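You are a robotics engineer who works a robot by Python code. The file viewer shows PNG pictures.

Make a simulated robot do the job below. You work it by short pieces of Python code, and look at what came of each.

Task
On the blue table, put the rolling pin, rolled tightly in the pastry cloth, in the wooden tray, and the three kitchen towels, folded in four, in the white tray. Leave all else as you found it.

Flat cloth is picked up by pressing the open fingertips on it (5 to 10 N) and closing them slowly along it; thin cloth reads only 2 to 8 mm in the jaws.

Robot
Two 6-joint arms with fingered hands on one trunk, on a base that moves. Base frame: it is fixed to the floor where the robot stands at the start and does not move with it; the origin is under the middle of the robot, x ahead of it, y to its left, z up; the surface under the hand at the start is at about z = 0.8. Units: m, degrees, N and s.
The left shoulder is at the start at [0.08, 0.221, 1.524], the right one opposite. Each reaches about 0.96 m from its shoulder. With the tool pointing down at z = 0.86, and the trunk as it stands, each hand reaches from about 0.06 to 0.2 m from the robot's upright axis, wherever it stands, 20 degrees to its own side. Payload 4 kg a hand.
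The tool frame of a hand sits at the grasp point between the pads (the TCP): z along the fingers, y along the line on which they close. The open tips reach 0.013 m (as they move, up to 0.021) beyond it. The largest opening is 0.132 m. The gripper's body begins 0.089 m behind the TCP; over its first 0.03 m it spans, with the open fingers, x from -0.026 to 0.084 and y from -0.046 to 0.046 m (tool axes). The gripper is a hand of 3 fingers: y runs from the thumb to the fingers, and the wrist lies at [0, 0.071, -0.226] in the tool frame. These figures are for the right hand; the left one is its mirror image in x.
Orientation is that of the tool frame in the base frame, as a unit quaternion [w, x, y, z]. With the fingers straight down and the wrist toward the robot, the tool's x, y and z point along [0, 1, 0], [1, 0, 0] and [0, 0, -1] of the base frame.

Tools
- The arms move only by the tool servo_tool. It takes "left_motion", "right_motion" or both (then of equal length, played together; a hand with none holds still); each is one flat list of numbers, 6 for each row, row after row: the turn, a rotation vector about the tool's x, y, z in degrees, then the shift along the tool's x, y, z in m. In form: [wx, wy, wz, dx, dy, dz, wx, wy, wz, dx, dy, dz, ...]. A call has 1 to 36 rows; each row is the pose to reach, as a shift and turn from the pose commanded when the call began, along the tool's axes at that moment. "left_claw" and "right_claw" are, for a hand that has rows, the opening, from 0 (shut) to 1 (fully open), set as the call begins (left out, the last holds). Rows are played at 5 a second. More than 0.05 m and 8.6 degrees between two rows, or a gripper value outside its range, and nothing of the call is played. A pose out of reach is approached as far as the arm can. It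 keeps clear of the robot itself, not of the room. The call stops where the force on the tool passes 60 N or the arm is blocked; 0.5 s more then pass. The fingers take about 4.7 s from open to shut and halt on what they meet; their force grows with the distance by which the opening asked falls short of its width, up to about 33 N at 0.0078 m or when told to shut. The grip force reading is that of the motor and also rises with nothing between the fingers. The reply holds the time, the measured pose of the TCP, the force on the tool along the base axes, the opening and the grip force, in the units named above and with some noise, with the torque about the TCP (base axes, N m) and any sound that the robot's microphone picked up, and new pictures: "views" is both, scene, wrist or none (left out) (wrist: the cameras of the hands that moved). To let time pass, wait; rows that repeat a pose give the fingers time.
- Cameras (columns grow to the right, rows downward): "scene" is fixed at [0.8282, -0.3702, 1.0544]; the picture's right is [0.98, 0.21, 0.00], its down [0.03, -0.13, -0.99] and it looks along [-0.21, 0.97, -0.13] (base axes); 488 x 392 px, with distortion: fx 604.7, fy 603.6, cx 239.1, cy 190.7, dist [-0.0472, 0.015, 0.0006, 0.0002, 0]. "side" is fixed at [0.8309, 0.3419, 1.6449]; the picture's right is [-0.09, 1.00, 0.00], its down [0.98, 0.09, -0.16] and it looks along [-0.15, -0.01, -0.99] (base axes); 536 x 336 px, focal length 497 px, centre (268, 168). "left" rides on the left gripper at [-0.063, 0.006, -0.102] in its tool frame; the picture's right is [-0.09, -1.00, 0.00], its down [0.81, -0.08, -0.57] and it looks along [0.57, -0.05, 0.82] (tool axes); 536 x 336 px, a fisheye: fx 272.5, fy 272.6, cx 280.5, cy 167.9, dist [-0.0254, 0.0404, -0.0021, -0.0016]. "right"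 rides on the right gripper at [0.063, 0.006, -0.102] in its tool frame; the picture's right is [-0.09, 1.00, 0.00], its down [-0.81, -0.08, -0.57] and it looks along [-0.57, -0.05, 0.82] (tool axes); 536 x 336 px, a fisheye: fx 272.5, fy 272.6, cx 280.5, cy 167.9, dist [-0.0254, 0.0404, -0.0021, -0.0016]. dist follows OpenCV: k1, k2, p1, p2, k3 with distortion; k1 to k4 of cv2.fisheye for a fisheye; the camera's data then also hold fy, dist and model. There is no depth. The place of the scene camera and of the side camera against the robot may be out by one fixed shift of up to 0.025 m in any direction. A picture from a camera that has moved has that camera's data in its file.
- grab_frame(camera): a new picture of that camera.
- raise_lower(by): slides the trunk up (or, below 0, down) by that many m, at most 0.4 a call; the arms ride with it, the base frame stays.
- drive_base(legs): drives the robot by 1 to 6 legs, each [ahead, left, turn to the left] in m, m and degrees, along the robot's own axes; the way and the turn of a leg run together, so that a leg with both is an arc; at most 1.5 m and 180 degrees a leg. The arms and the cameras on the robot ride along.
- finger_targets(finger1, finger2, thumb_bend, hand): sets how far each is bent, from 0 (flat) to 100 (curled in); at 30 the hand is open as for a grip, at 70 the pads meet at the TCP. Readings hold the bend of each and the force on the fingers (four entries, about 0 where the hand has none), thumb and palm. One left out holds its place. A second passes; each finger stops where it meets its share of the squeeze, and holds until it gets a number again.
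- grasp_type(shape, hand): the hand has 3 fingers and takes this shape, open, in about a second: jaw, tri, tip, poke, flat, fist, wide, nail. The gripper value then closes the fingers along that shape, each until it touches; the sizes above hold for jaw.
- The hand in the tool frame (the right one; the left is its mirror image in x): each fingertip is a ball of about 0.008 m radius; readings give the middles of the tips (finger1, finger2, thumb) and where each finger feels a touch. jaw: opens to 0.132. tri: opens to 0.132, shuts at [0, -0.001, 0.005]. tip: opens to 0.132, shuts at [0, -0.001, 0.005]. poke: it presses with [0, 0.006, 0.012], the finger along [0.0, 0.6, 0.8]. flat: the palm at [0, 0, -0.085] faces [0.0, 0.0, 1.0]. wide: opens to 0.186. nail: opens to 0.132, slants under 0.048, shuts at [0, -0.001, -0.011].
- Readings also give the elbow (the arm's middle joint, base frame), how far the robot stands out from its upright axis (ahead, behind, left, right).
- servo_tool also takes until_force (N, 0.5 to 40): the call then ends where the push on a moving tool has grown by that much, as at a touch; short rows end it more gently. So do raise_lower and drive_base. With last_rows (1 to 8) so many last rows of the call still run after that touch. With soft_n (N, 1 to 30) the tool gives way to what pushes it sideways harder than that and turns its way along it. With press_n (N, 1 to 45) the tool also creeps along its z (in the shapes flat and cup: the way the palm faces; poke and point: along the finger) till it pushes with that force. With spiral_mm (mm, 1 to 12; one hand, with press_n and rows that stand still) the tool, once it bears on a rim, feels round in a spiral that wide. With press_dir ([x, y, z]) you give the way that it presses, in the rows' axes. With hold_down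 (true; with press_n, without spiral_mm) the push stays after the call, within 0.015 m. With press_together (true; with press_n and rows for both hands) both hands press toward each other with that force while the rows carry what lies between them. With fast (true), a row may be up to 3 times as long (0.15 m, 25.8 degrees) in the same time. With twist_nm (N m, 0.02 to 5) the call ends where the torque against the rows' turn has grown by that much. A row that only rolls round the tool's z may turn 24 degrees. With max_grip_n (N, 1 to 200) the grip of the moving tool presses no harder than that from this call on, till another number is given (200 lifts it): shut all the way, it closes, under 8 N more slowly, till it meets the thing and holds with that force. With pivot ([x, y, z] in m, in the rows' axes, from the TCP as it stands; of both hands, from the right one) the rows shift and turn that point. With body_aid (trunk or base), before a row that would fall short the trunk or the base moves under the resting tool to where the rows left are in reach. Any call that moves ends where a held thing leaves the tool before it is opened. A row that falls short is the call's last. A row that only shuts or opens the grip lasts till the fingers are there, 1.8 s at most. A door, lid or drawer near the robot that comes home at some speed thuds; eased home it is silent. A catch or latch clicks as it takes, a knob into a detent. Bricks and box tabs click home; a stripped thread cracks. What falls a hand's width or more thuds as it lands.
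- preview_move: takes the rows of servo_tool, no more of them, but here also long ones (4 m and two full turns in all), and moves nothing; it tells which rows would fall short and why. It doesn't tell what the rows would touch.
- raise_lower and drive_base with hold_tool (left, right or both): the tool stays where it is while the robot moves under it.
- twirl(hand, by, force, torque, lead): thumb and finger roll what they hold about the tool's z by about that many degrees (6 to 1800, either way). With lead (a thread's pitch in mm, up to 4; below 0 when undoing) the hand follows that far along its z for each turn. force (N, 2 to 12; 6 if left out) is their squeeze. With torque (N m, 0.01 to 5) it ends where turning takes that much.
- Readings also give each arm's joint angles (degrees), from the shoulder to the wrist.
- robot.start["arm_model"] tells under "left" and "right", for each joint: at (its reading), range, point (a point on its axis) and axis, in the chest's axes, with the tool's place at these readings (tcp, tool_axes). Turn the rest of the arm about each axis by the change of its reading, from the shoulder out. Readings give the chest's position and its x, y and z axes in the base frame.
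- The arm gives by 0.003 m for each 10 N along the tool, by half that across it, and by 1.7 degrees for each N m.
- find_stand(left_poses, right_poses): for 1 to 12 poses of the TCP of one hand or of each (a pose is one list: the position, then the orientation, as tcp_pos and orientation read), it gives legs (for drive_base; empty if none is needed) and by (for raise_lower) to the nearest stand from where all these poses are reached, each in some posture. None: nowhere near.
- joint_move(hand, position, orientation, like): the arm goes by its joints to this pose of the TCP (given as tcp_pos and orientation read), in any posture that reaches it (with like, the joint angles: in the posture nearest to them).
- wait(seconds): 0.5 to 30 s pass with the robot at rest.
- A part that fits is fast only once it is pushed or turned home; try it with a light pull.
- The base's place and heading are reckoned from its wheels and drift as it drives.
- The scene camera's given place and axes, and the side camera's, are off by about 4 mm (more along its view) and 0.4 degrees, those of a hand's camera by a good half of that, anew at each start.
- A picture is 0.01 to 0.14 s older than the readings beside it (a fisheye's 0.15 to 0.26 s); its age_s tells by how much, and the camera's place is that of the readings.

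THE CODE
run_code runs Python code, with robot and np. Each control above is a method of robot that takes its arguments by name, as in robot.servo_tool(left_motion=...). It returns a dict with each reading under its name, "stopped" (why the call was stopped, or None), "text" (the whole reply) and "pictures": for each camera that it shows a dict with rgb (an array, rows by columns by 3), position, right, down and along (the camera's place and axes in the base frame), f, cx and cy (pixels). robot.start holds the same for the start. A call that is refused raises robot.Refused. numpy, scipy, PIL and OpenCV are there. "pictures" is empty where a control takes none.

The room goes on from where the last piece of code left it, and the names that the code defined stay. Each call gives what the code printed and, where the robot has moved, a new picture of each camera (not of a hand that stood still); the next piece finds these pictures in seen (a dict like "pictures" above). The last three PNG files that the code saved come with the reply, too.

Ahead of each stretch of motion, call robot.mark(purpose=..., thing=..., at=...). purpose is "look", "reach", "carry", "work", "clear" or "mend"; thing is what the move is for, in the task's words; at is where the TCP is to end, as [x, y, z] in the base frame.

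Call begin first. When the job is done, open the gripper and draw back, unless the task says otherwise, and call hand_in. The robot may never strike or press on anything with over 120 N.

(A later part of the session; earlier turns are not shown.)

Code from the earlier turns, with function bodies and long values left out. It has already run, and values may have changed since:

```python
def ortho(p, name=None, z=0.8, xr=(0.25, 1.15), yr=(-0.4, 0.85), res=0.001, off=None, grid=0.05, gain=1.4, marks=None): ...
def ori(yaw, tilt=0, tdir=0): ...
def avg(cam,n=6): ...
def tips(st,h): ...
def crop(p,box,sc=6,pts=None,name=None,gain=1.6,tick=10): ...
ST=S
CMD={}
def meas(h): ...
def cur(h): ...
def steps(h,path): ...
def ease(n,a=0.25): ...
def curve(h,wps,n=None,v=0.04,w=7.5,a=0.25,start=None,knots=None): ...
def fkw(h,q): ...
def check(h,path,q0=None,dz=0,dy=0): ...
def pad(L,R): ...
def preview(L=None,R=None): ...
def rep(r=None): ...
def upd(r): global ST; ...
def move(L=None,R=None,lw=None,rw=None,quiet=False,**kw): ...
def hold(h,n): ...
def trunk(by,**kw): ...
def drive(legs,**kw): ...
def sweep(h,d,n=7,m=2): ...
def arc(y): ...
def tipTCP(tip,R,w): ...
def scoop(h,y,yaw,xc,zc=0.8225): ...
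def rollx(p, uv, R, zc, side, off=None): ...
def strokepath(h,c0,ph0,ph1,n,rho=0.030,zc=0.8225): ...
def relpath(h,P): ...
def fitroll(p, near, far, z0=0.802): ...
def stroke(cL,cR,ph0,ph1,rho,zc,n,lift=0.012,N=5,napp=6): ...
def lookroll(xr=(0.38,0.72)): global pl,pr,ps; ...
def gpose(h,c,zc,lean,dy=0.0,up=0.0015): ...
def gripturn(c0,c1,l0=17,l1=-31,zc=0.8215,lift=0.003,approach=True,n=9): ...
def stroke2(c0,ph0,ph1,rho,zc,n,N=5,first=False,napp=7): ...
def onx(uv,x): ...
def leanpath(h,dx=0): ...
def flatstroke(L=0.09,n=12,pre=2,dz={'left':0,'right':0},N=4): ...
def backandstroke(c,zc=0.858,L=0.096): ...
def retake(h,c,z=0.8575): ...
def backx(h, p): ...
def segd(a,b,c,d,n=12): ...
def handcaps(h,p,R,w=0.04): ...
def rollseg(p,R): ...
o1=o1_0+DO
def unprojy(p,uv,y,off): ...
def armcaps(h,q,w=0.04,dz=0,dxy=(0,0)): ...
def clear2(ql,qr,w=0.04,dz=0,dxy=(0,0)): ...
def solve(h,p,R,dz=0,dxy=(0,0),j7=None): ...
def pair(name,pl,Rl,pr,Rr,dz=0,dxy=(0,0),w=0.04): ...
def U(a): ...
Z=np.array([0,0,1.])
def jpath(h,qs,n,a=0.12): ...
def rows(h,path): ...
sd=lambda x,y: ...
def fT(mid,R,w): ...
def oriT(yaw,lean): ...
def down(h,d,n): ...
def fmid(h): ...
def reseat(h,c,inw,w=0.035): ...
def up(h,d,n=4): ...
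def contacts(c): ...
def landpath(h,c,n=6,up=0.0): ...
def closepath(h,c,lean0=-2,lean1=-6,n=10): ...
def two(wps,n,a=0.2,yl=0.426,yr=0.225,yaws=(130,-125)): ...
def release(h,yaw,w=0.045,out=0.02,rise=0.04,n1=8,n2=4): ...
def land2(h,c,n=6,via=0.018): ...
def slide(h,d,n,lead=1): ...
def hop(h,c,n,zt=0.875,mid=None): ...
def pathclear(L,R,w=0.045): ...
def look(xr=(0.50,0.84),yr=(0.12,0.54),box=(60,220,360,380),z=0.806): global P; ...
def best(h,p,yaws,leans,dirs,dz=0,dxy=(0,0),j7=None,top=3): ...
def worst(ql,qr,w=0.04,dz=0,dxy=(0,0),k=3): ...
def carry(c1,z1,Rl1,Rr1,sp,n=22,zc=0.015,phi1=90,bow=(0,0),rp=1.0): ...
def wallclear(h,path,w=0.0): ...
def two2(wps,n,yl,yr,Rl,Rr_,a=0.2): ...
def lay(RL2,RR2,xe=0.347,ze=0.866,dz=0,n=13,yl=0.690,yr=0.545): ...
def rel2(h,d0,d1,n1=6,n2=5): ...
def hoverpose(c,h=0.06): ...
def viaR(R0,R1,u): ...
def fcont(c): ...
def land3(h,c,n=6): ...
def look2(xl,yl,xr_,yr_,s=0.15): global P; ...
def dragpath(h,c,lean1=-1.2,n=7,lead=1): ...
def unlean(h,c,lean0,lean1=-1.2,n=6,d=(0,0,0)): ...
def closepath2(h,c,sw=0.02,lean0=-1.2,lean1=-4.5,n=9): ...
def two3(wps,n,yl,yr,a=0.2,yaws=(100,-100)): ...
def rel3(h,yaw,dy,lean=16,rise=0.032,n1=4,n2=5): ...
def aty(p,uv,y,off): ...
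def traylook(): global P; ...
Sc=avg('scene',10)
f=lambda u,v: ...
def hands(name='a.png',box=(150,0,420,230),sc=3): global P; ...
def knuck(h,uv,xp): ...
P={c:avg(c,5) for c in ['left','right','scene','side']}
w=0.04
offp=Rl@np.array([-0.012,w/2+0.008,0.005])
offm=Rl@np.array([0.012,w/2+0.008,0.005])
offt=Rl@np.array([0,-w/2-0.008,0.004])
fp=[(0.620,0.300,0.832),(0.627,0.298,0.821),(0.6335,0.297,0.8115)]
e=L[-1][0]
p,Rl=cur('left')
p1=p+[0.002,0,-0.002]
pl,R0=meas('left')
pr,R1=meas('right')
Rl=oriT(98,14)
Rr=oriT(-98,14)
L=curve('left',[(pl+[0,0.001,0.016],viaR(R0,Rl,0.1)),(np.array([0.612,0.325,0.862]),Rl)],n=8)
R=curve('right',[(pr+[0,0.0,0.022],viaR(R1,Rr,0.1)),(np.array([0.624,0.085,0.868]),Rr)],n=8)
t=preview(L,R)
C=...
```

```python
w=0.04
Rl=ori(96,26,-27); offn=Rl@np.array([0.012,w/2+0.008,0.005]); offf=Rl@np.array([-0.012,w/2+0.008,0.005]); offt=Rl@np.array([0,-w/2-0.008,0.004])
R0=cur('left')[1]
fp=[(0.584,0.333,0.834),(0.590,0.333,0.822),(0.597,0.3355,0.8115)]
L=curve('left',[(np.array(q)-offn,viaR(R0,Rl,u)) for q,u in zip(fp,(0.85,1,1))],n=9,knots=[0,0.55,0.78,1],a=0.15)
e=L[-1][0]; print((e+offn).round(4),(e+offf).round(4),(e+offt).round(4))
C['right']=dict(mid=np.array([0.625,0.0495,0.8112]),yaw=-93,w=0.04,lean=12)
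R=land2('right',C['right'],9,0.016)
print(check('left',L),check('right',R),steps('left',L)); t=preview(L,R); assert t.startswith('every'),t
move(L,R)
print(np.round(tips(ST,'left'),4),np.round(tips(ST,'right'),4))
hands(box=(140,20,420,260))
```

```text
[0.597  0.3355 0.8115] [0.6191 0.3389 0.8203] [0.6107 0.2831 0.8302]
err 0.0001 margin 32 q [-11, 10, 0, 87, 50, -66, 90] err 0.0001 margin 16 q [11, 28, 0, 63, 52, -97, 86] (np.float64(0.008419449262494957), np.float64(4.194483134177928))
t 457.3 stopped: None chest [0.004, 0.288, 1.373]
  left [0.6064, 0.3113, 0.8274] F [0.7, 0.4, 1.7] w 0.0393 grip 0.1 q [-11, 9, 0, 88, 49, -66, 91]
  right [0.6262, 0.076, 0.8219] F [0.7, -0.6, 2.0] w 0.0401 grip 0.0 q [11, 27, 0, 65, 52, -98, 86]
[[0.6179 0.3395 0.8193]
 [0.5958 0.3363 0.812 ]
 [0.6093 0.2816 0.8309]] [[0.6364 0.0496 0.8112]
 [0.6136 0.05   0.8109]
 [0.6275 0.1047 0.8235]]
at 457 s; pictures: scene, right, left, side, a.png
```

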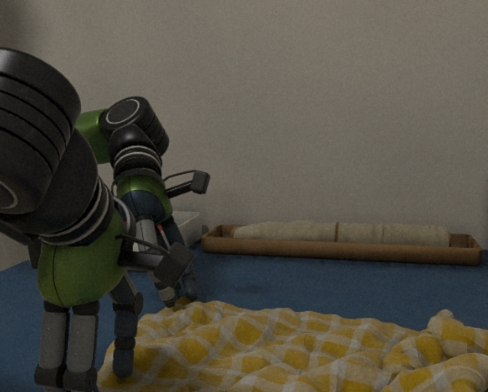

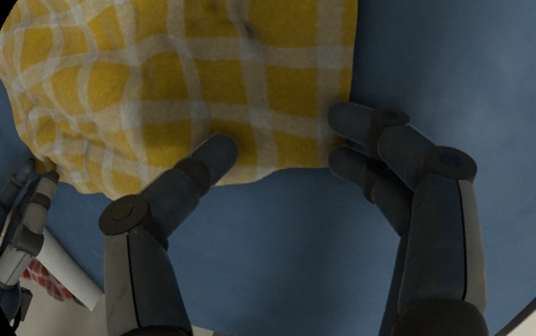

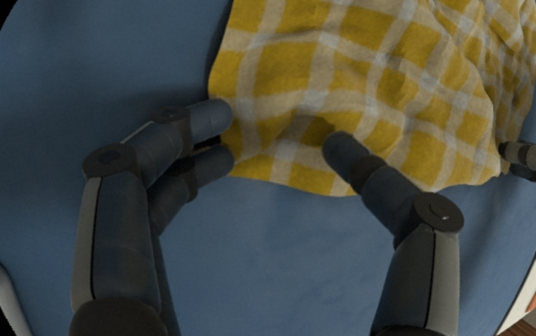

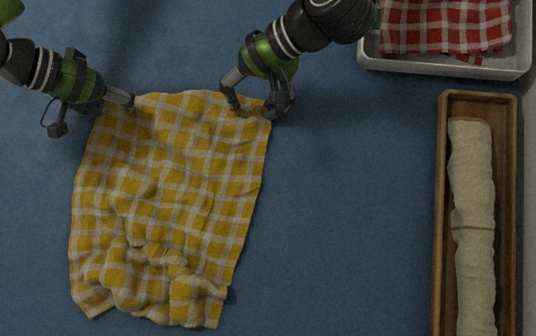

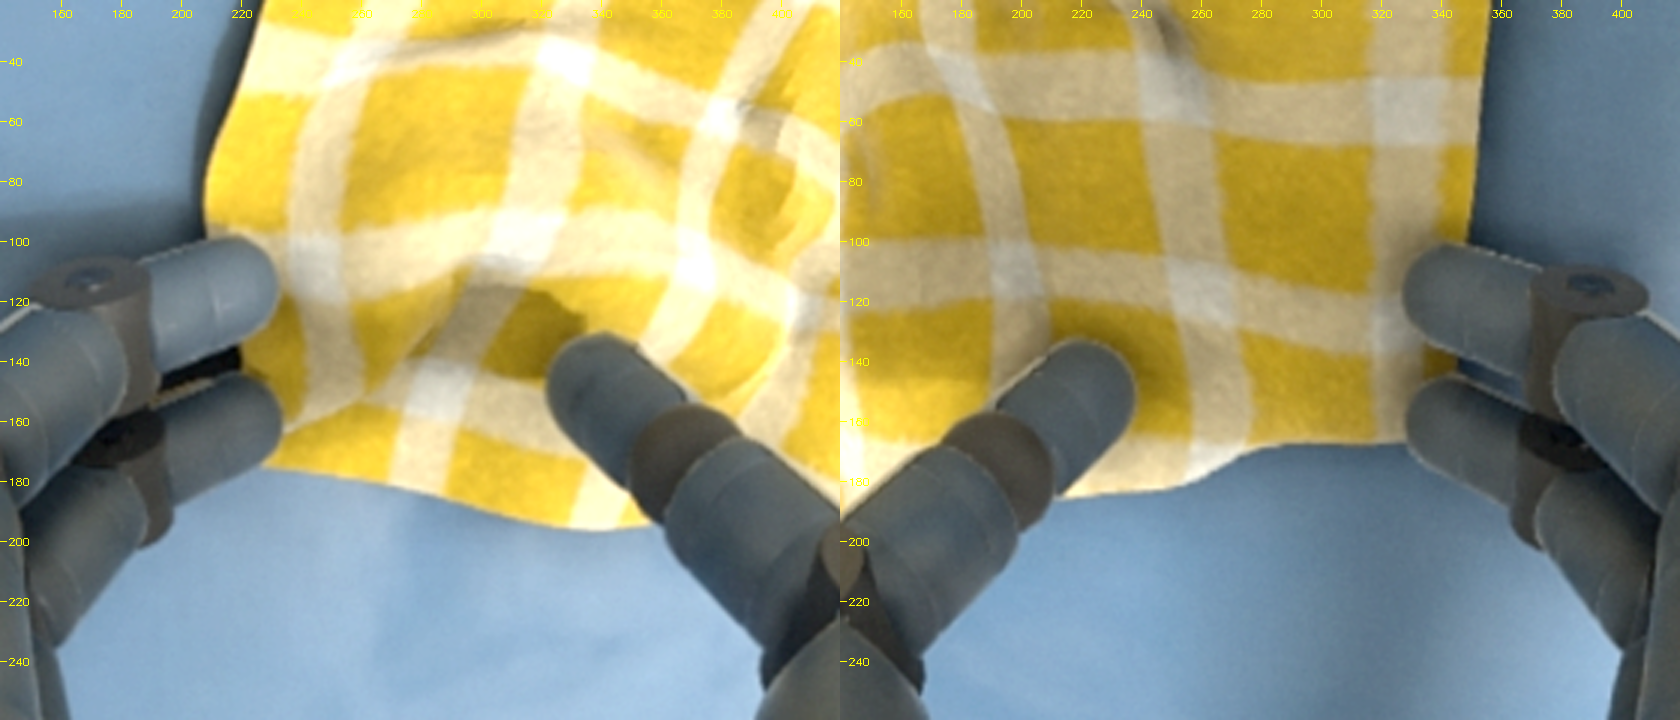

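```python
pl,Rl=cur('left'); pr,Rr=cur('right')
move([(pl,Rl)]*3,[(pr+[0,0.001,0.003],Rr),(pr+[0.001,0.004,0.003],Rr),(pr+[0.001,0.004,-0.0005],Rr)],quiet=True)
robot.mark(purpose='work',thing='yellow kitchen towel, draw both corners nearer',at=[0.55,0.318,0.826])
move(slide('left',[-0.052,0.008,0],8,2),slide('right',[-0.07,-0.003,0],8,2),press_n=6,press_dir=[0,0.2,0.98])
print(np.round(tips(ST,'left'),4),np.round(tips(ST,'right'),4))
hands(box=(140,20,420,260))
ortho(P['side'],'b.png',z=0.81,xr=(0.5,1.0),yr=(0.0,0.42),res=0.0005,off=o1,grid=0.05,gain=1.8)
```

```text
t 461.2 stopped: None chest [0.002, 0.288, 1.373]
  left [0.5615, 0.3193, 0.8238] F [3.4, -0.6, 16.4] w 0.0378 grip 0.1 q [-11, 2, 0, 96, 49, -66, 91]
  right [0.558, 0.0766, 0.8211] F [2.2, -0.1, 7.7] w 0.0412 grip 0.0 q [13, 15, 0, 82, 52, -102, 90]
[[0.5731 0.3476 0.816 ]
 [0.5506 0.3406 0.8101]
 [0.5643 0.2896 0.8271]] [[0.5685 0.0498 0.8101]
 [0.5454 0.0506 0.8101]
 [0.5594 0.1053 0.8226]]
at 461 s; pictures: scene, right, left, side, a.png, b.png
```

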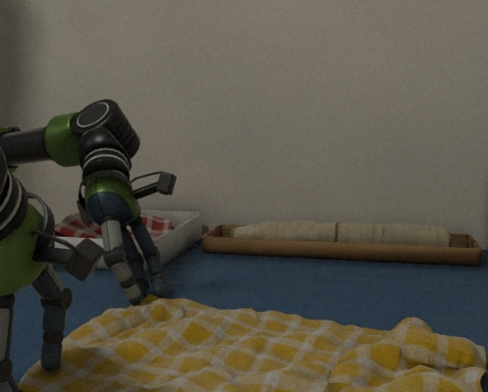

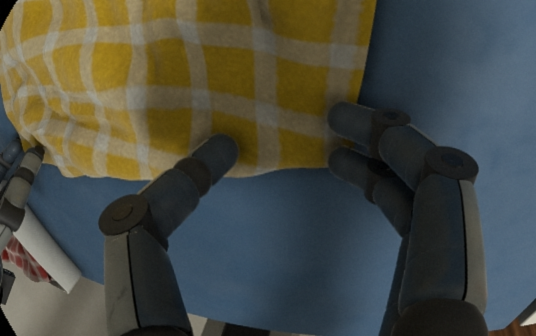

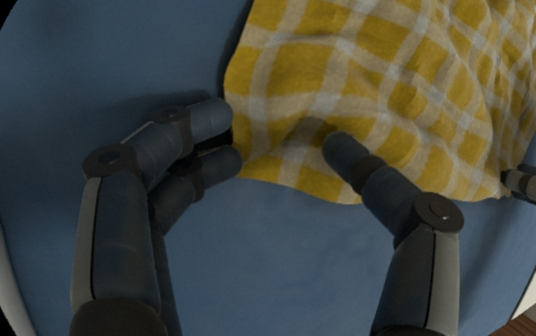

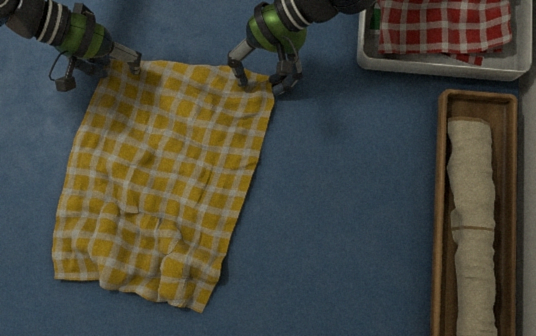

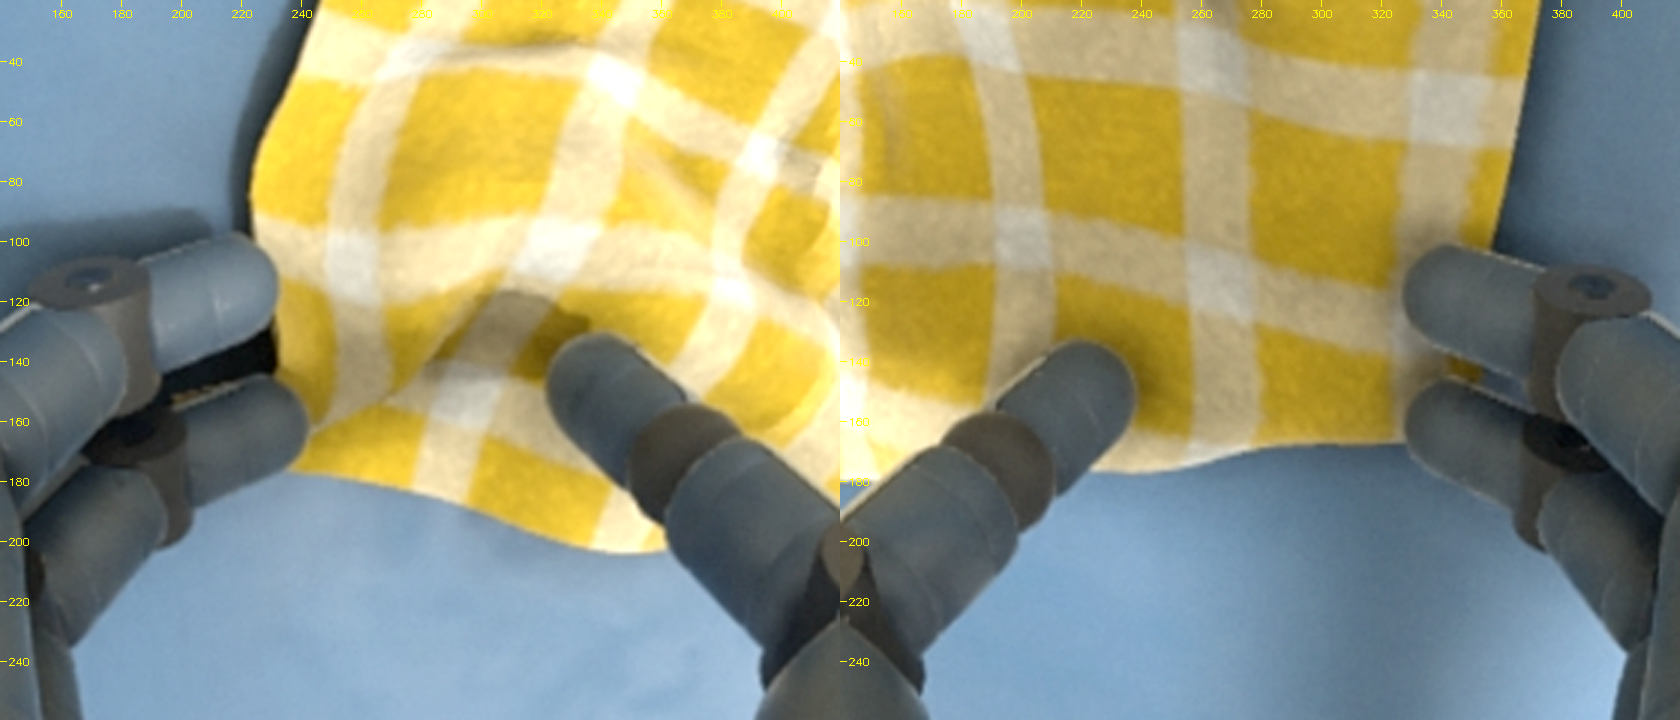

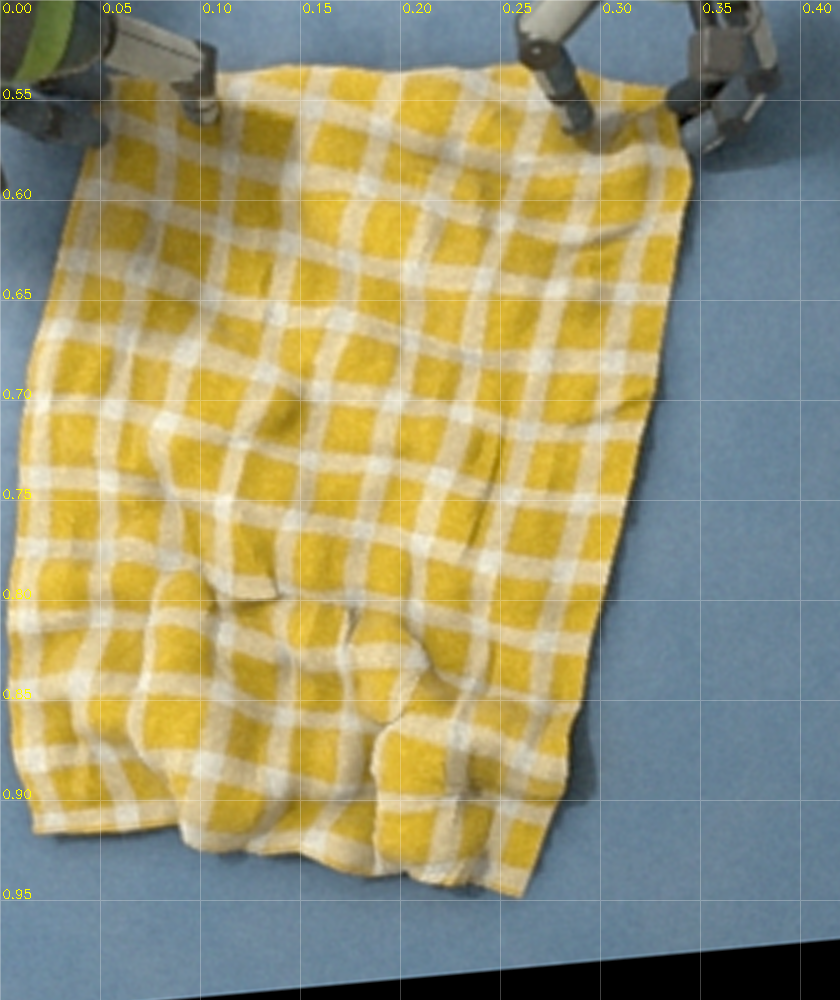

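```python
S2=avg('side',12)
ortho(S2,'a.png',z=0.808,xr=(0.50,0.70),yr=(0.0,0.38),res=0.00028,off=o1,grid=0.05,gain=1.8)
crop(Sc,(275,350,365,392),12,name='b.png',gain=2,tick=10)
Rr_=avg('right',8); crop(Rr_,(0,60,400,260),3,name='c.png',gain=2,tick=20)
```

```text
at 461 s; pictures: a.png, b.png, c.png
```

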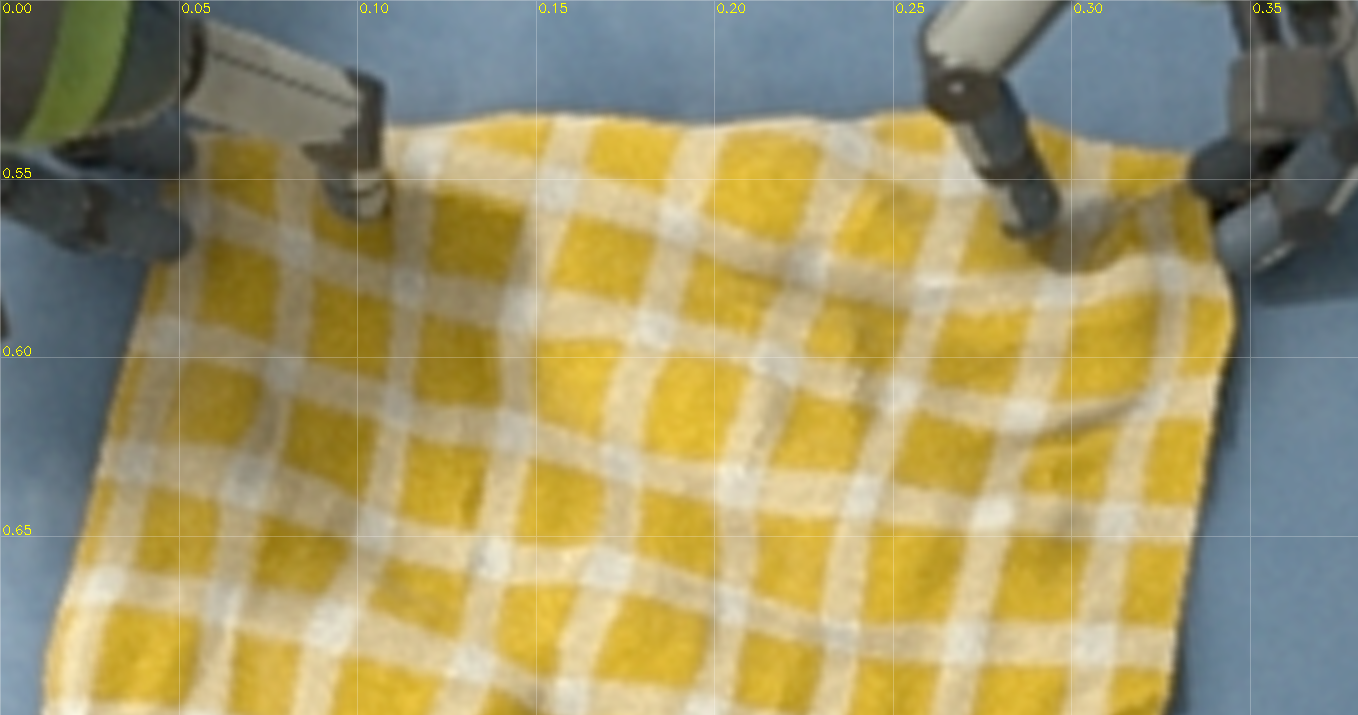

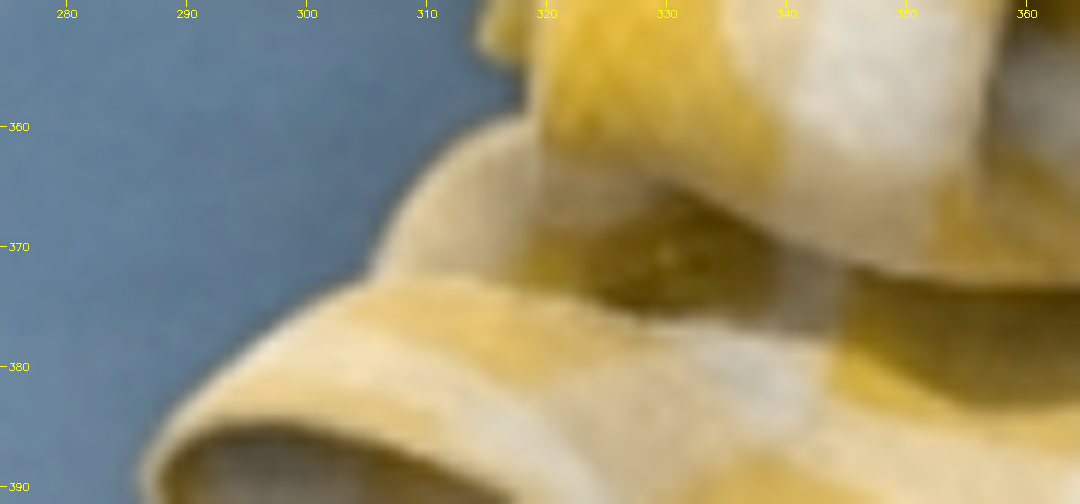

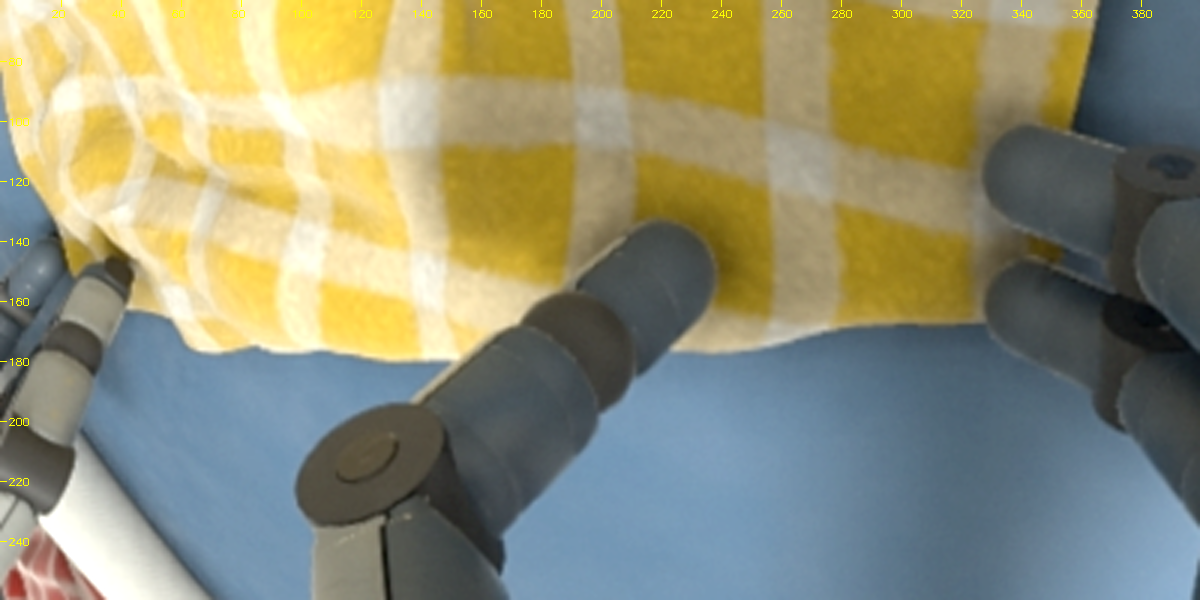

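```python
CMD.clear()
pl,R0=meas('left'); pr,R1=meas('right')
on=np.array(ST['left_fingertips'][1]); t=np.array(ST['right_fingertips']); orr=(t[0]+t[1])/2
a0=pl+R0@on; b0=pr+R1@orr
def dragplan(Rle,Rre,dl,dr,n=16):
    u=np.r_[0,ease(n-1,0.2)]; L=[];R=[]
    for s in u:
        A=viaR(R0,Rle,min(1,s)); B=viaR(R1,Rre,min(1,s))
        L.append((a0+np.array(dl)*s-A@on,A)); R.append((b0+np.array(dr)*s-B@orr,B))
    return L,R
for Rle,Rre in ((R0,R1),(ori(96,20,-25),oriT(-100,8)),(ori(100,15,-30),oriT(-105,8))):
    L,R=dragplan(Rle,Rre,[-0.222,0.045,0],[-0.195,0.047,0])
    print(check('left',L),check('right',R),pathclear(L,R).min(),steps('left',L)); print(preview(L,R))
```

```text
err 0.0000 margin 23 q [-11, -33, 0, 124, 51, -63, 85] err 0.0000 margin 11 q [12, -15, 0, 116, 53, -103, 93] 0.131 (np.float64(0.017651657913278985), np.float64(3.827433908176418e-15))
every row is in reach
left fingertips at the last pose, as now bent (base frame): [[0.349, 0.393, 0.809], [0.327, 0.385, 0.803], [0.341, 0.335, 0.82]]
right fingertips at the last pose, as now bent (base frame): [[0.373, 0.096, 0.809], [0.349, 0.097, 0.809], [0.364, 0.152, 0.821]]
err 0.0000 margin 22 q [-13, -29, 0, 125, 46, -67, 95] err 0.0000 margin 13 q [9, -16, 0, 118, 48, -97, 99] 0.128 (np.float64(0.017545768109456978), np.float64(0.46744043570803234))
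every row is in reach
left fingertips at the last pose, as now bent (base frame): [[0.35, 0.392, 0.807], [0.327, 0.385, 0.803], [0.342, 0.334, 0.816]]
right fingertips at the last pose, as now bent (base frame): [[0.373, 0.094, 0.809], [0.349, 0.098, 0.809], [0.371, 0.152, 0.818]]
err 0.0000 margin 23 q [-13, -27, 0, 124, 44, -70, 103] err 0.0000 margin 13 q [9, -17, 0, 118, 48, -93, 102] 0.128 (np.float64(0.01738909136754956), np.float64(0.9362971130746608))
every row is in reach
left fingertips at the last pose, as now bent (base frame): [[0.349, 0.394, 0.805], [0.327, 0.385, 0.803], [0.347, 0.336, 0.815]]
right fingertips at the last pose, as now bent (base frame): [[0.373, 0.093, 0.809], [0.349, 0.099, 0.809], [0.375, 0.151, 0.818]]
at 461 s; pictures: scene, side
```

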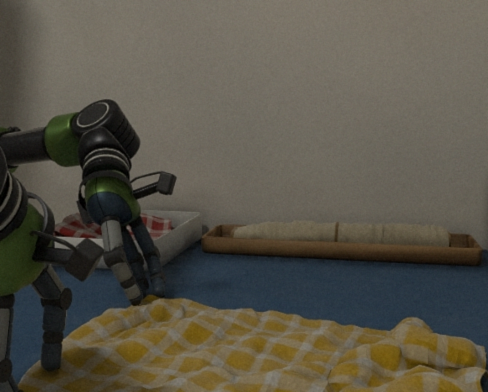

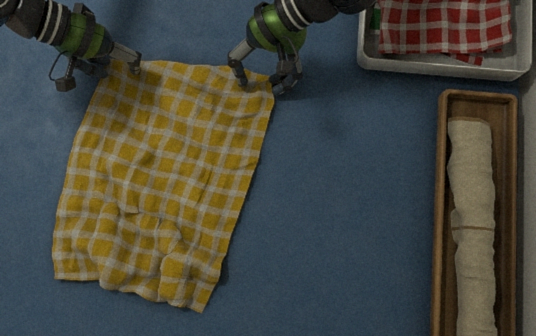

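```python
L,R=dragplan(R0,R1,[-0.220,0.045,0],[-0.195,0.047,0])
L=[(p+[0,0,0.003],A) for p,A in L]
robot.mark(purpose='work',thing='yellow kitchen towel, slide it nearer',at=L[-1][0].round(3).tolist())
move(L,R,press_n=6,press_dir=[0,0.2,0.98])
print(np.round(tips(ST,'left'),4),np.round(tips(ST,'right'),4))
look(xr=(0.40,0.82),yr=(0.0,0.46),box=(0,240,400,392))
```

```text
t 465.0 stopped: None chest [-0.0, 0.288, 1.373]
  left [0.3471, 0.3631, 0.8232] F [6.6, -3.5, 34.2] w 0.0393 grip 0.0 q [-12, -32, 0, 124, 51, -62, 86]
  right [0.3613, 0.1222, 0.8214] F [1.7, -0.6, 6.5] w 0.0405 grip 0.1 q [12, -15, 0, 116, 53, -104, 92]
[[0.3587 0.3914 0.8157]
 [0.3363 0.386  0.8093]
 [0.3499 0.3333 0.8263]] [[0.3718 0.0954 0.8103]
 [0.3487 0.0962 0.8104]
 [0.3627 0.1509 0.823 ]]
at 465 s; pictures: scene, right, left, side, a.png, b.png, c.png
```

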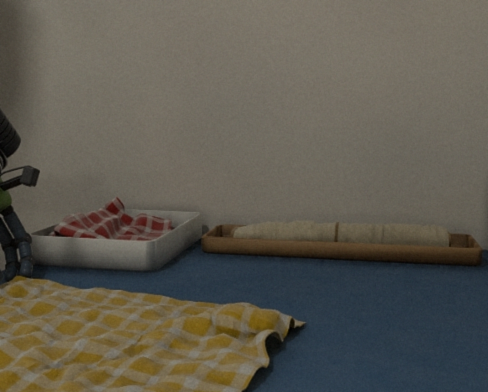

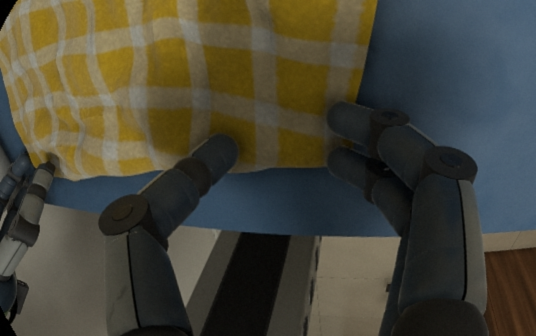

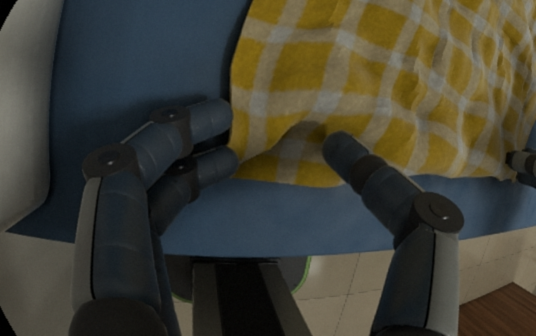

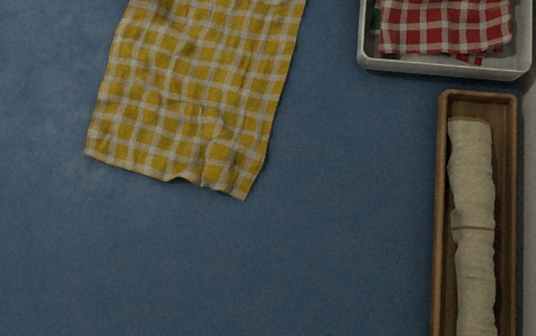

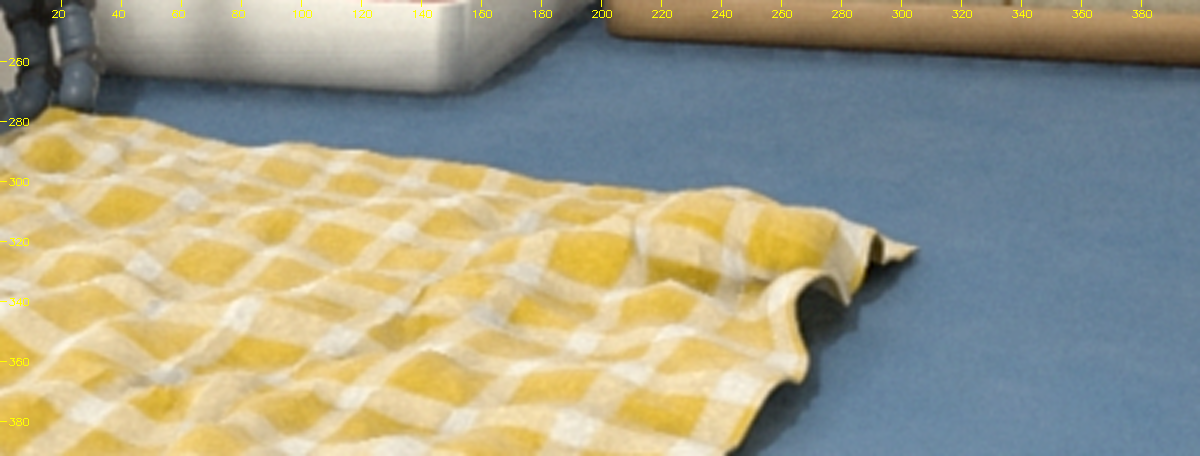

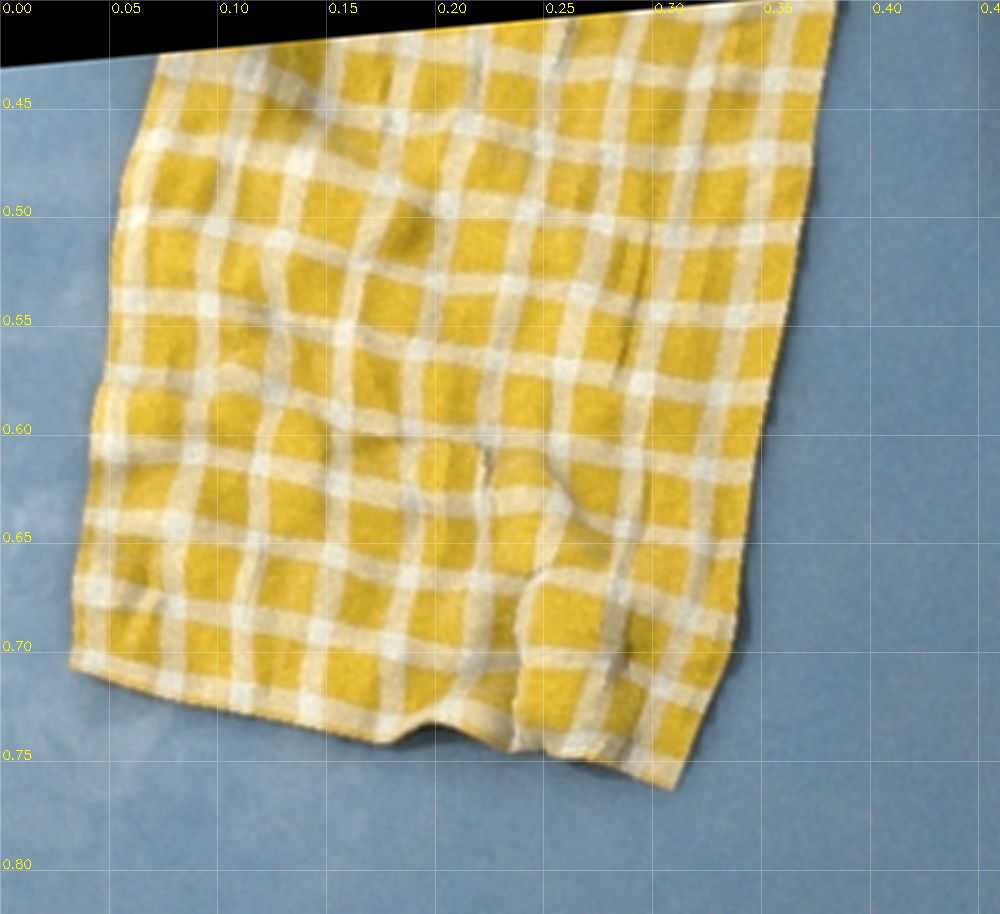

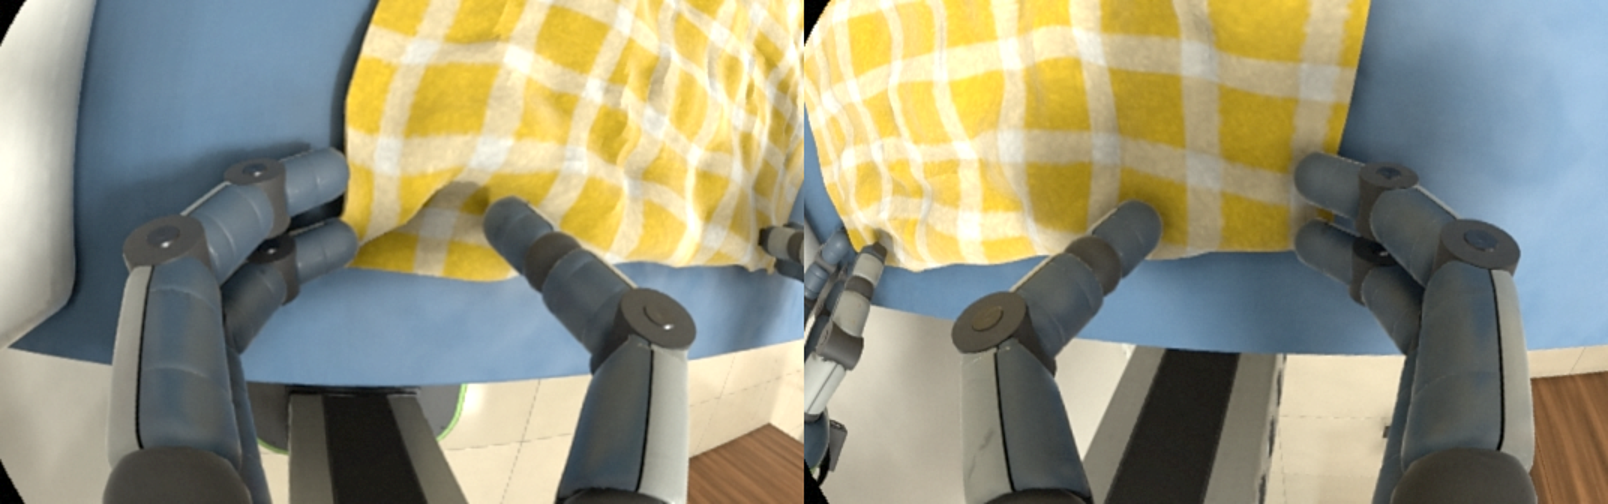

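```python
import re
def sync(hs=('left','right')):
    for h in hs:
        t=robot.preview_move(**{h+'_motion':[0.0]*6})['text']
        m=re.search(h+r' fingertips.*?: (\[\[.*?\]\])',t); T=np.array(eval(m.group(1))); p,R=meas(h)
        c=(T-np.array(ST[h+'_fingertips'])@R.T).mean(0); CMD[h]=(c,R); print(h,'cmd-meas',(c-p).round(4))
sync()
for dz in (-0.06,-0.09,-0.12,-0.15):
    for lean in (12,-3):
        Rl=oriT(82,lean); Rr=oriT(-98,lean)
        pair('%.2f l%d'%(dz,lean),fT((0.742,0.31,0.81),Rl,0.04)-(0.02*U(82) if lean<0 else 0),Rl,fT((0.70,0.045,0.81),Rr,0.04),Rr,dz=dz)
```

```text
left cmd-meas [-0.003   0.0014 -0.0148]
right cmd-meas [ 0.0009  0.0008 -0.0022]
-0.06 l12  L e0.029 m  2 [ -9  65   4  53 -76  74] | R e0.000 m 23 [ 10  42  48  52 -92  89] | clr 0.113 ymax 0.567
-0.06 l-3  L e0.027 m 23 [-16  57  25  36 -78  91] | R e0.000 m 24 [  5  42  51  37 -91  95] | clr 0.069 ymax 0.567
-0.09 l12  L e0.014 m 26 [ -9  56  28  52 -84  86] | R e0.000 m 20 [ 10  42  54  52 -95  93] | clr 0.110 ymax 0.567
-0.09 l-3  L e0.017 m 23 [-16  59  25  37 -80  92] | R e0.000 m 20 [  5  42  56  37 -95  98] | clr 0.065 ymax 0.567
-0.12 l12  L e0.004 m  6 [ -9  68   8  53 -80  79] | R e0.000 m 17 [ 10  42  59  53 -98  97] | clr 0.109 ymax 0.567
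-0.12 l-3  L e0.005 m  5 [-16  70   7  38 -74  88] | R e0.000 m 17 [  5  42  61  37 -98 101] | clr 0.060 ymax 0.567
-0.15 l12  L e0.000 m 23 [ -9  62  25  52 -87  88] | R e0.000 m 14 [  10   43   62   53 -101  101] | clr 0.109 ymax 0.567
-0.15 l-3  L e0.000 m 21 [-16  64  23  37 -83  94] | R e0.000 m 13 [   5   43   64   38 -102  103] | clr 0.059 ymax 0.567
at 465 s; pictures: scene, side
```

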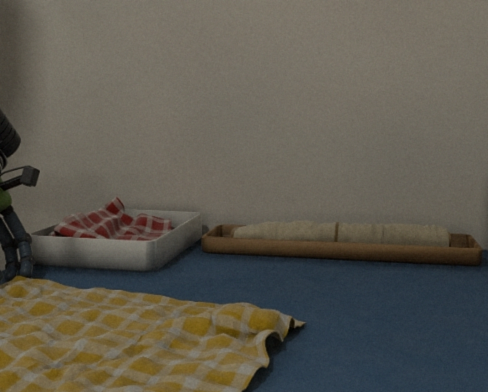

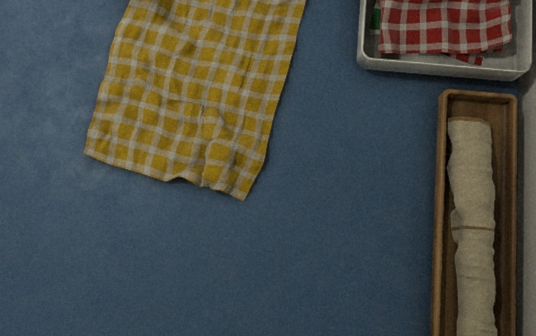

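```python
C={'left':dict(mid=np.array([0.740,0.307,0.8108]),yaw=80,w=0.04,lean=14),'right':dict(mid=np.array([0.688,0.045,0.8108]),yaw=-99,w=0.04,lean=12)}
hl=hoverpose(C['left'],0.045+0.15); hr=hoverpose(C['right'],0.045+0.15)
hl=(hl[0]+[-0.012,0,0],hl[1])
(p0,R0),(p1,R1)=cur('left'),cur('right')
L=curve('left',[(p0+[0.004,0,0.045],R0),((p0+hl[0])/2+[0,0,0.045],viaR(R0,hl[1],0.5)),hl],n=19,a=0.2)
R=curve('right',[(p1+[0.004,0,0.035],R1),((p1+hr[0])/2+[0,0,0.04],viaR(R1,hr[1],0.5)),hr],n=19,a=0.2)
R=[(p,ori(-95,0,0) if False else A) for p,A in R]
print(check('left',L),check('right',R),steps('left',L),steps('right',R),pathclear(L,R).min()); t=preview(L,R); print(t)
```

```text
err 0.0000 margin 15 q [-9, 57, 0, 42, 55, -96, 97] err 0.0001 margin 3 q [10, 42, 0, 71, 55, -105, 108] (np.float64(0.033942237255854144), np.float64(2.030867492668762)) (np.float64(0.028922722482913284), np.float64(0.421481933167797)) 0.103
every row is in reach
left fingertips at the last pose, as now bent (base frame): [[0.742, 0.31, 1.001], [0.718, 0.312, 1.004], [0.721, 0.257, 1.018]]
right fingertips at the last pose, as now bent (base frame): [[0.701, 0.044, 1.004], [0.677, 0.047, 1.004], [0.698, 0.1, 1.017]]
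at 465 s; pictures: scene, side
```

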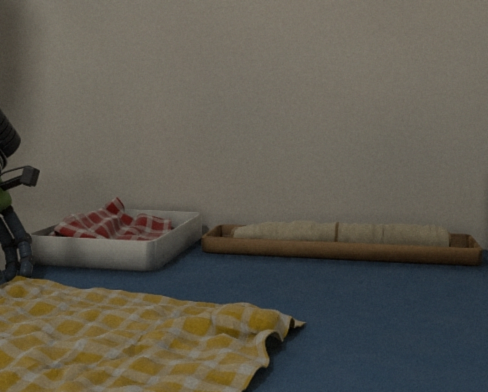

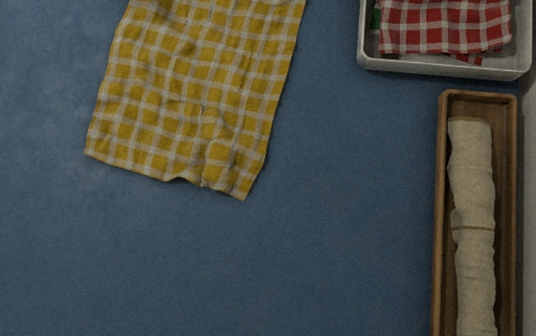

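```python
R=curve('right',[(p1+[0.004,0,0.035],viaR(R1,ori(-97,18,35),0.3)),((p1+hr[0])/2+[0,0,0.035],ori(-97,18,35)),hr],n=19,a=0.2)
print(check('right',R),steps('right',R)); t=preview(L,R); assert t.startswith('every'),t
robot.mark(purpose='reach',thing='yellow kitchen towel, far corners',at=(hl[0]-0.15*Z).round(3).tolist())
move(L,R)
trunk(-0.15)
look2(0.65,0.22,0.61,-0.01)
```

```text
err 0.0001 margin 9 q [10, 42, 0, 71, 55, -105, 108] (np.float64(0.029019747167317273), np.float64(2.0225155867416937))
t 469.9 stopped: None chest [0.006, 0.288, 1.373]
  left [0.727, 0.2859, 1.0136] F [-0.2, 2.1, 1.7] w 0.039 grip 0.1 q [-8, 55, 0, 46, 56, -97, 99]
  right [0.6931, 0.0716, 1.0146] F [-0.1, 0.0, 0.7] w 0.0403 grip 0.1 q [11, 41, 0, 74, 55, -106, 109]
t 472.5 stopped: None chest [0.005, 0.288, 1.223]
  left [0.7261, 0.2861, 0.8647] F [0.7, 1.9, 1.8] w 0.039 grip 0.1 q [-8, 55, 0, 46, 56, -97, 99]
  right [0.6929, 0.0721, 0.8651] F [0.6, -0.4, 0.7] w 0.0403 grip 0.1 q [11, 41, 0, 74, 55, -106, 109]
at 473 s; pictures: scene, right, left, side, a.png, b.png, c.png
```

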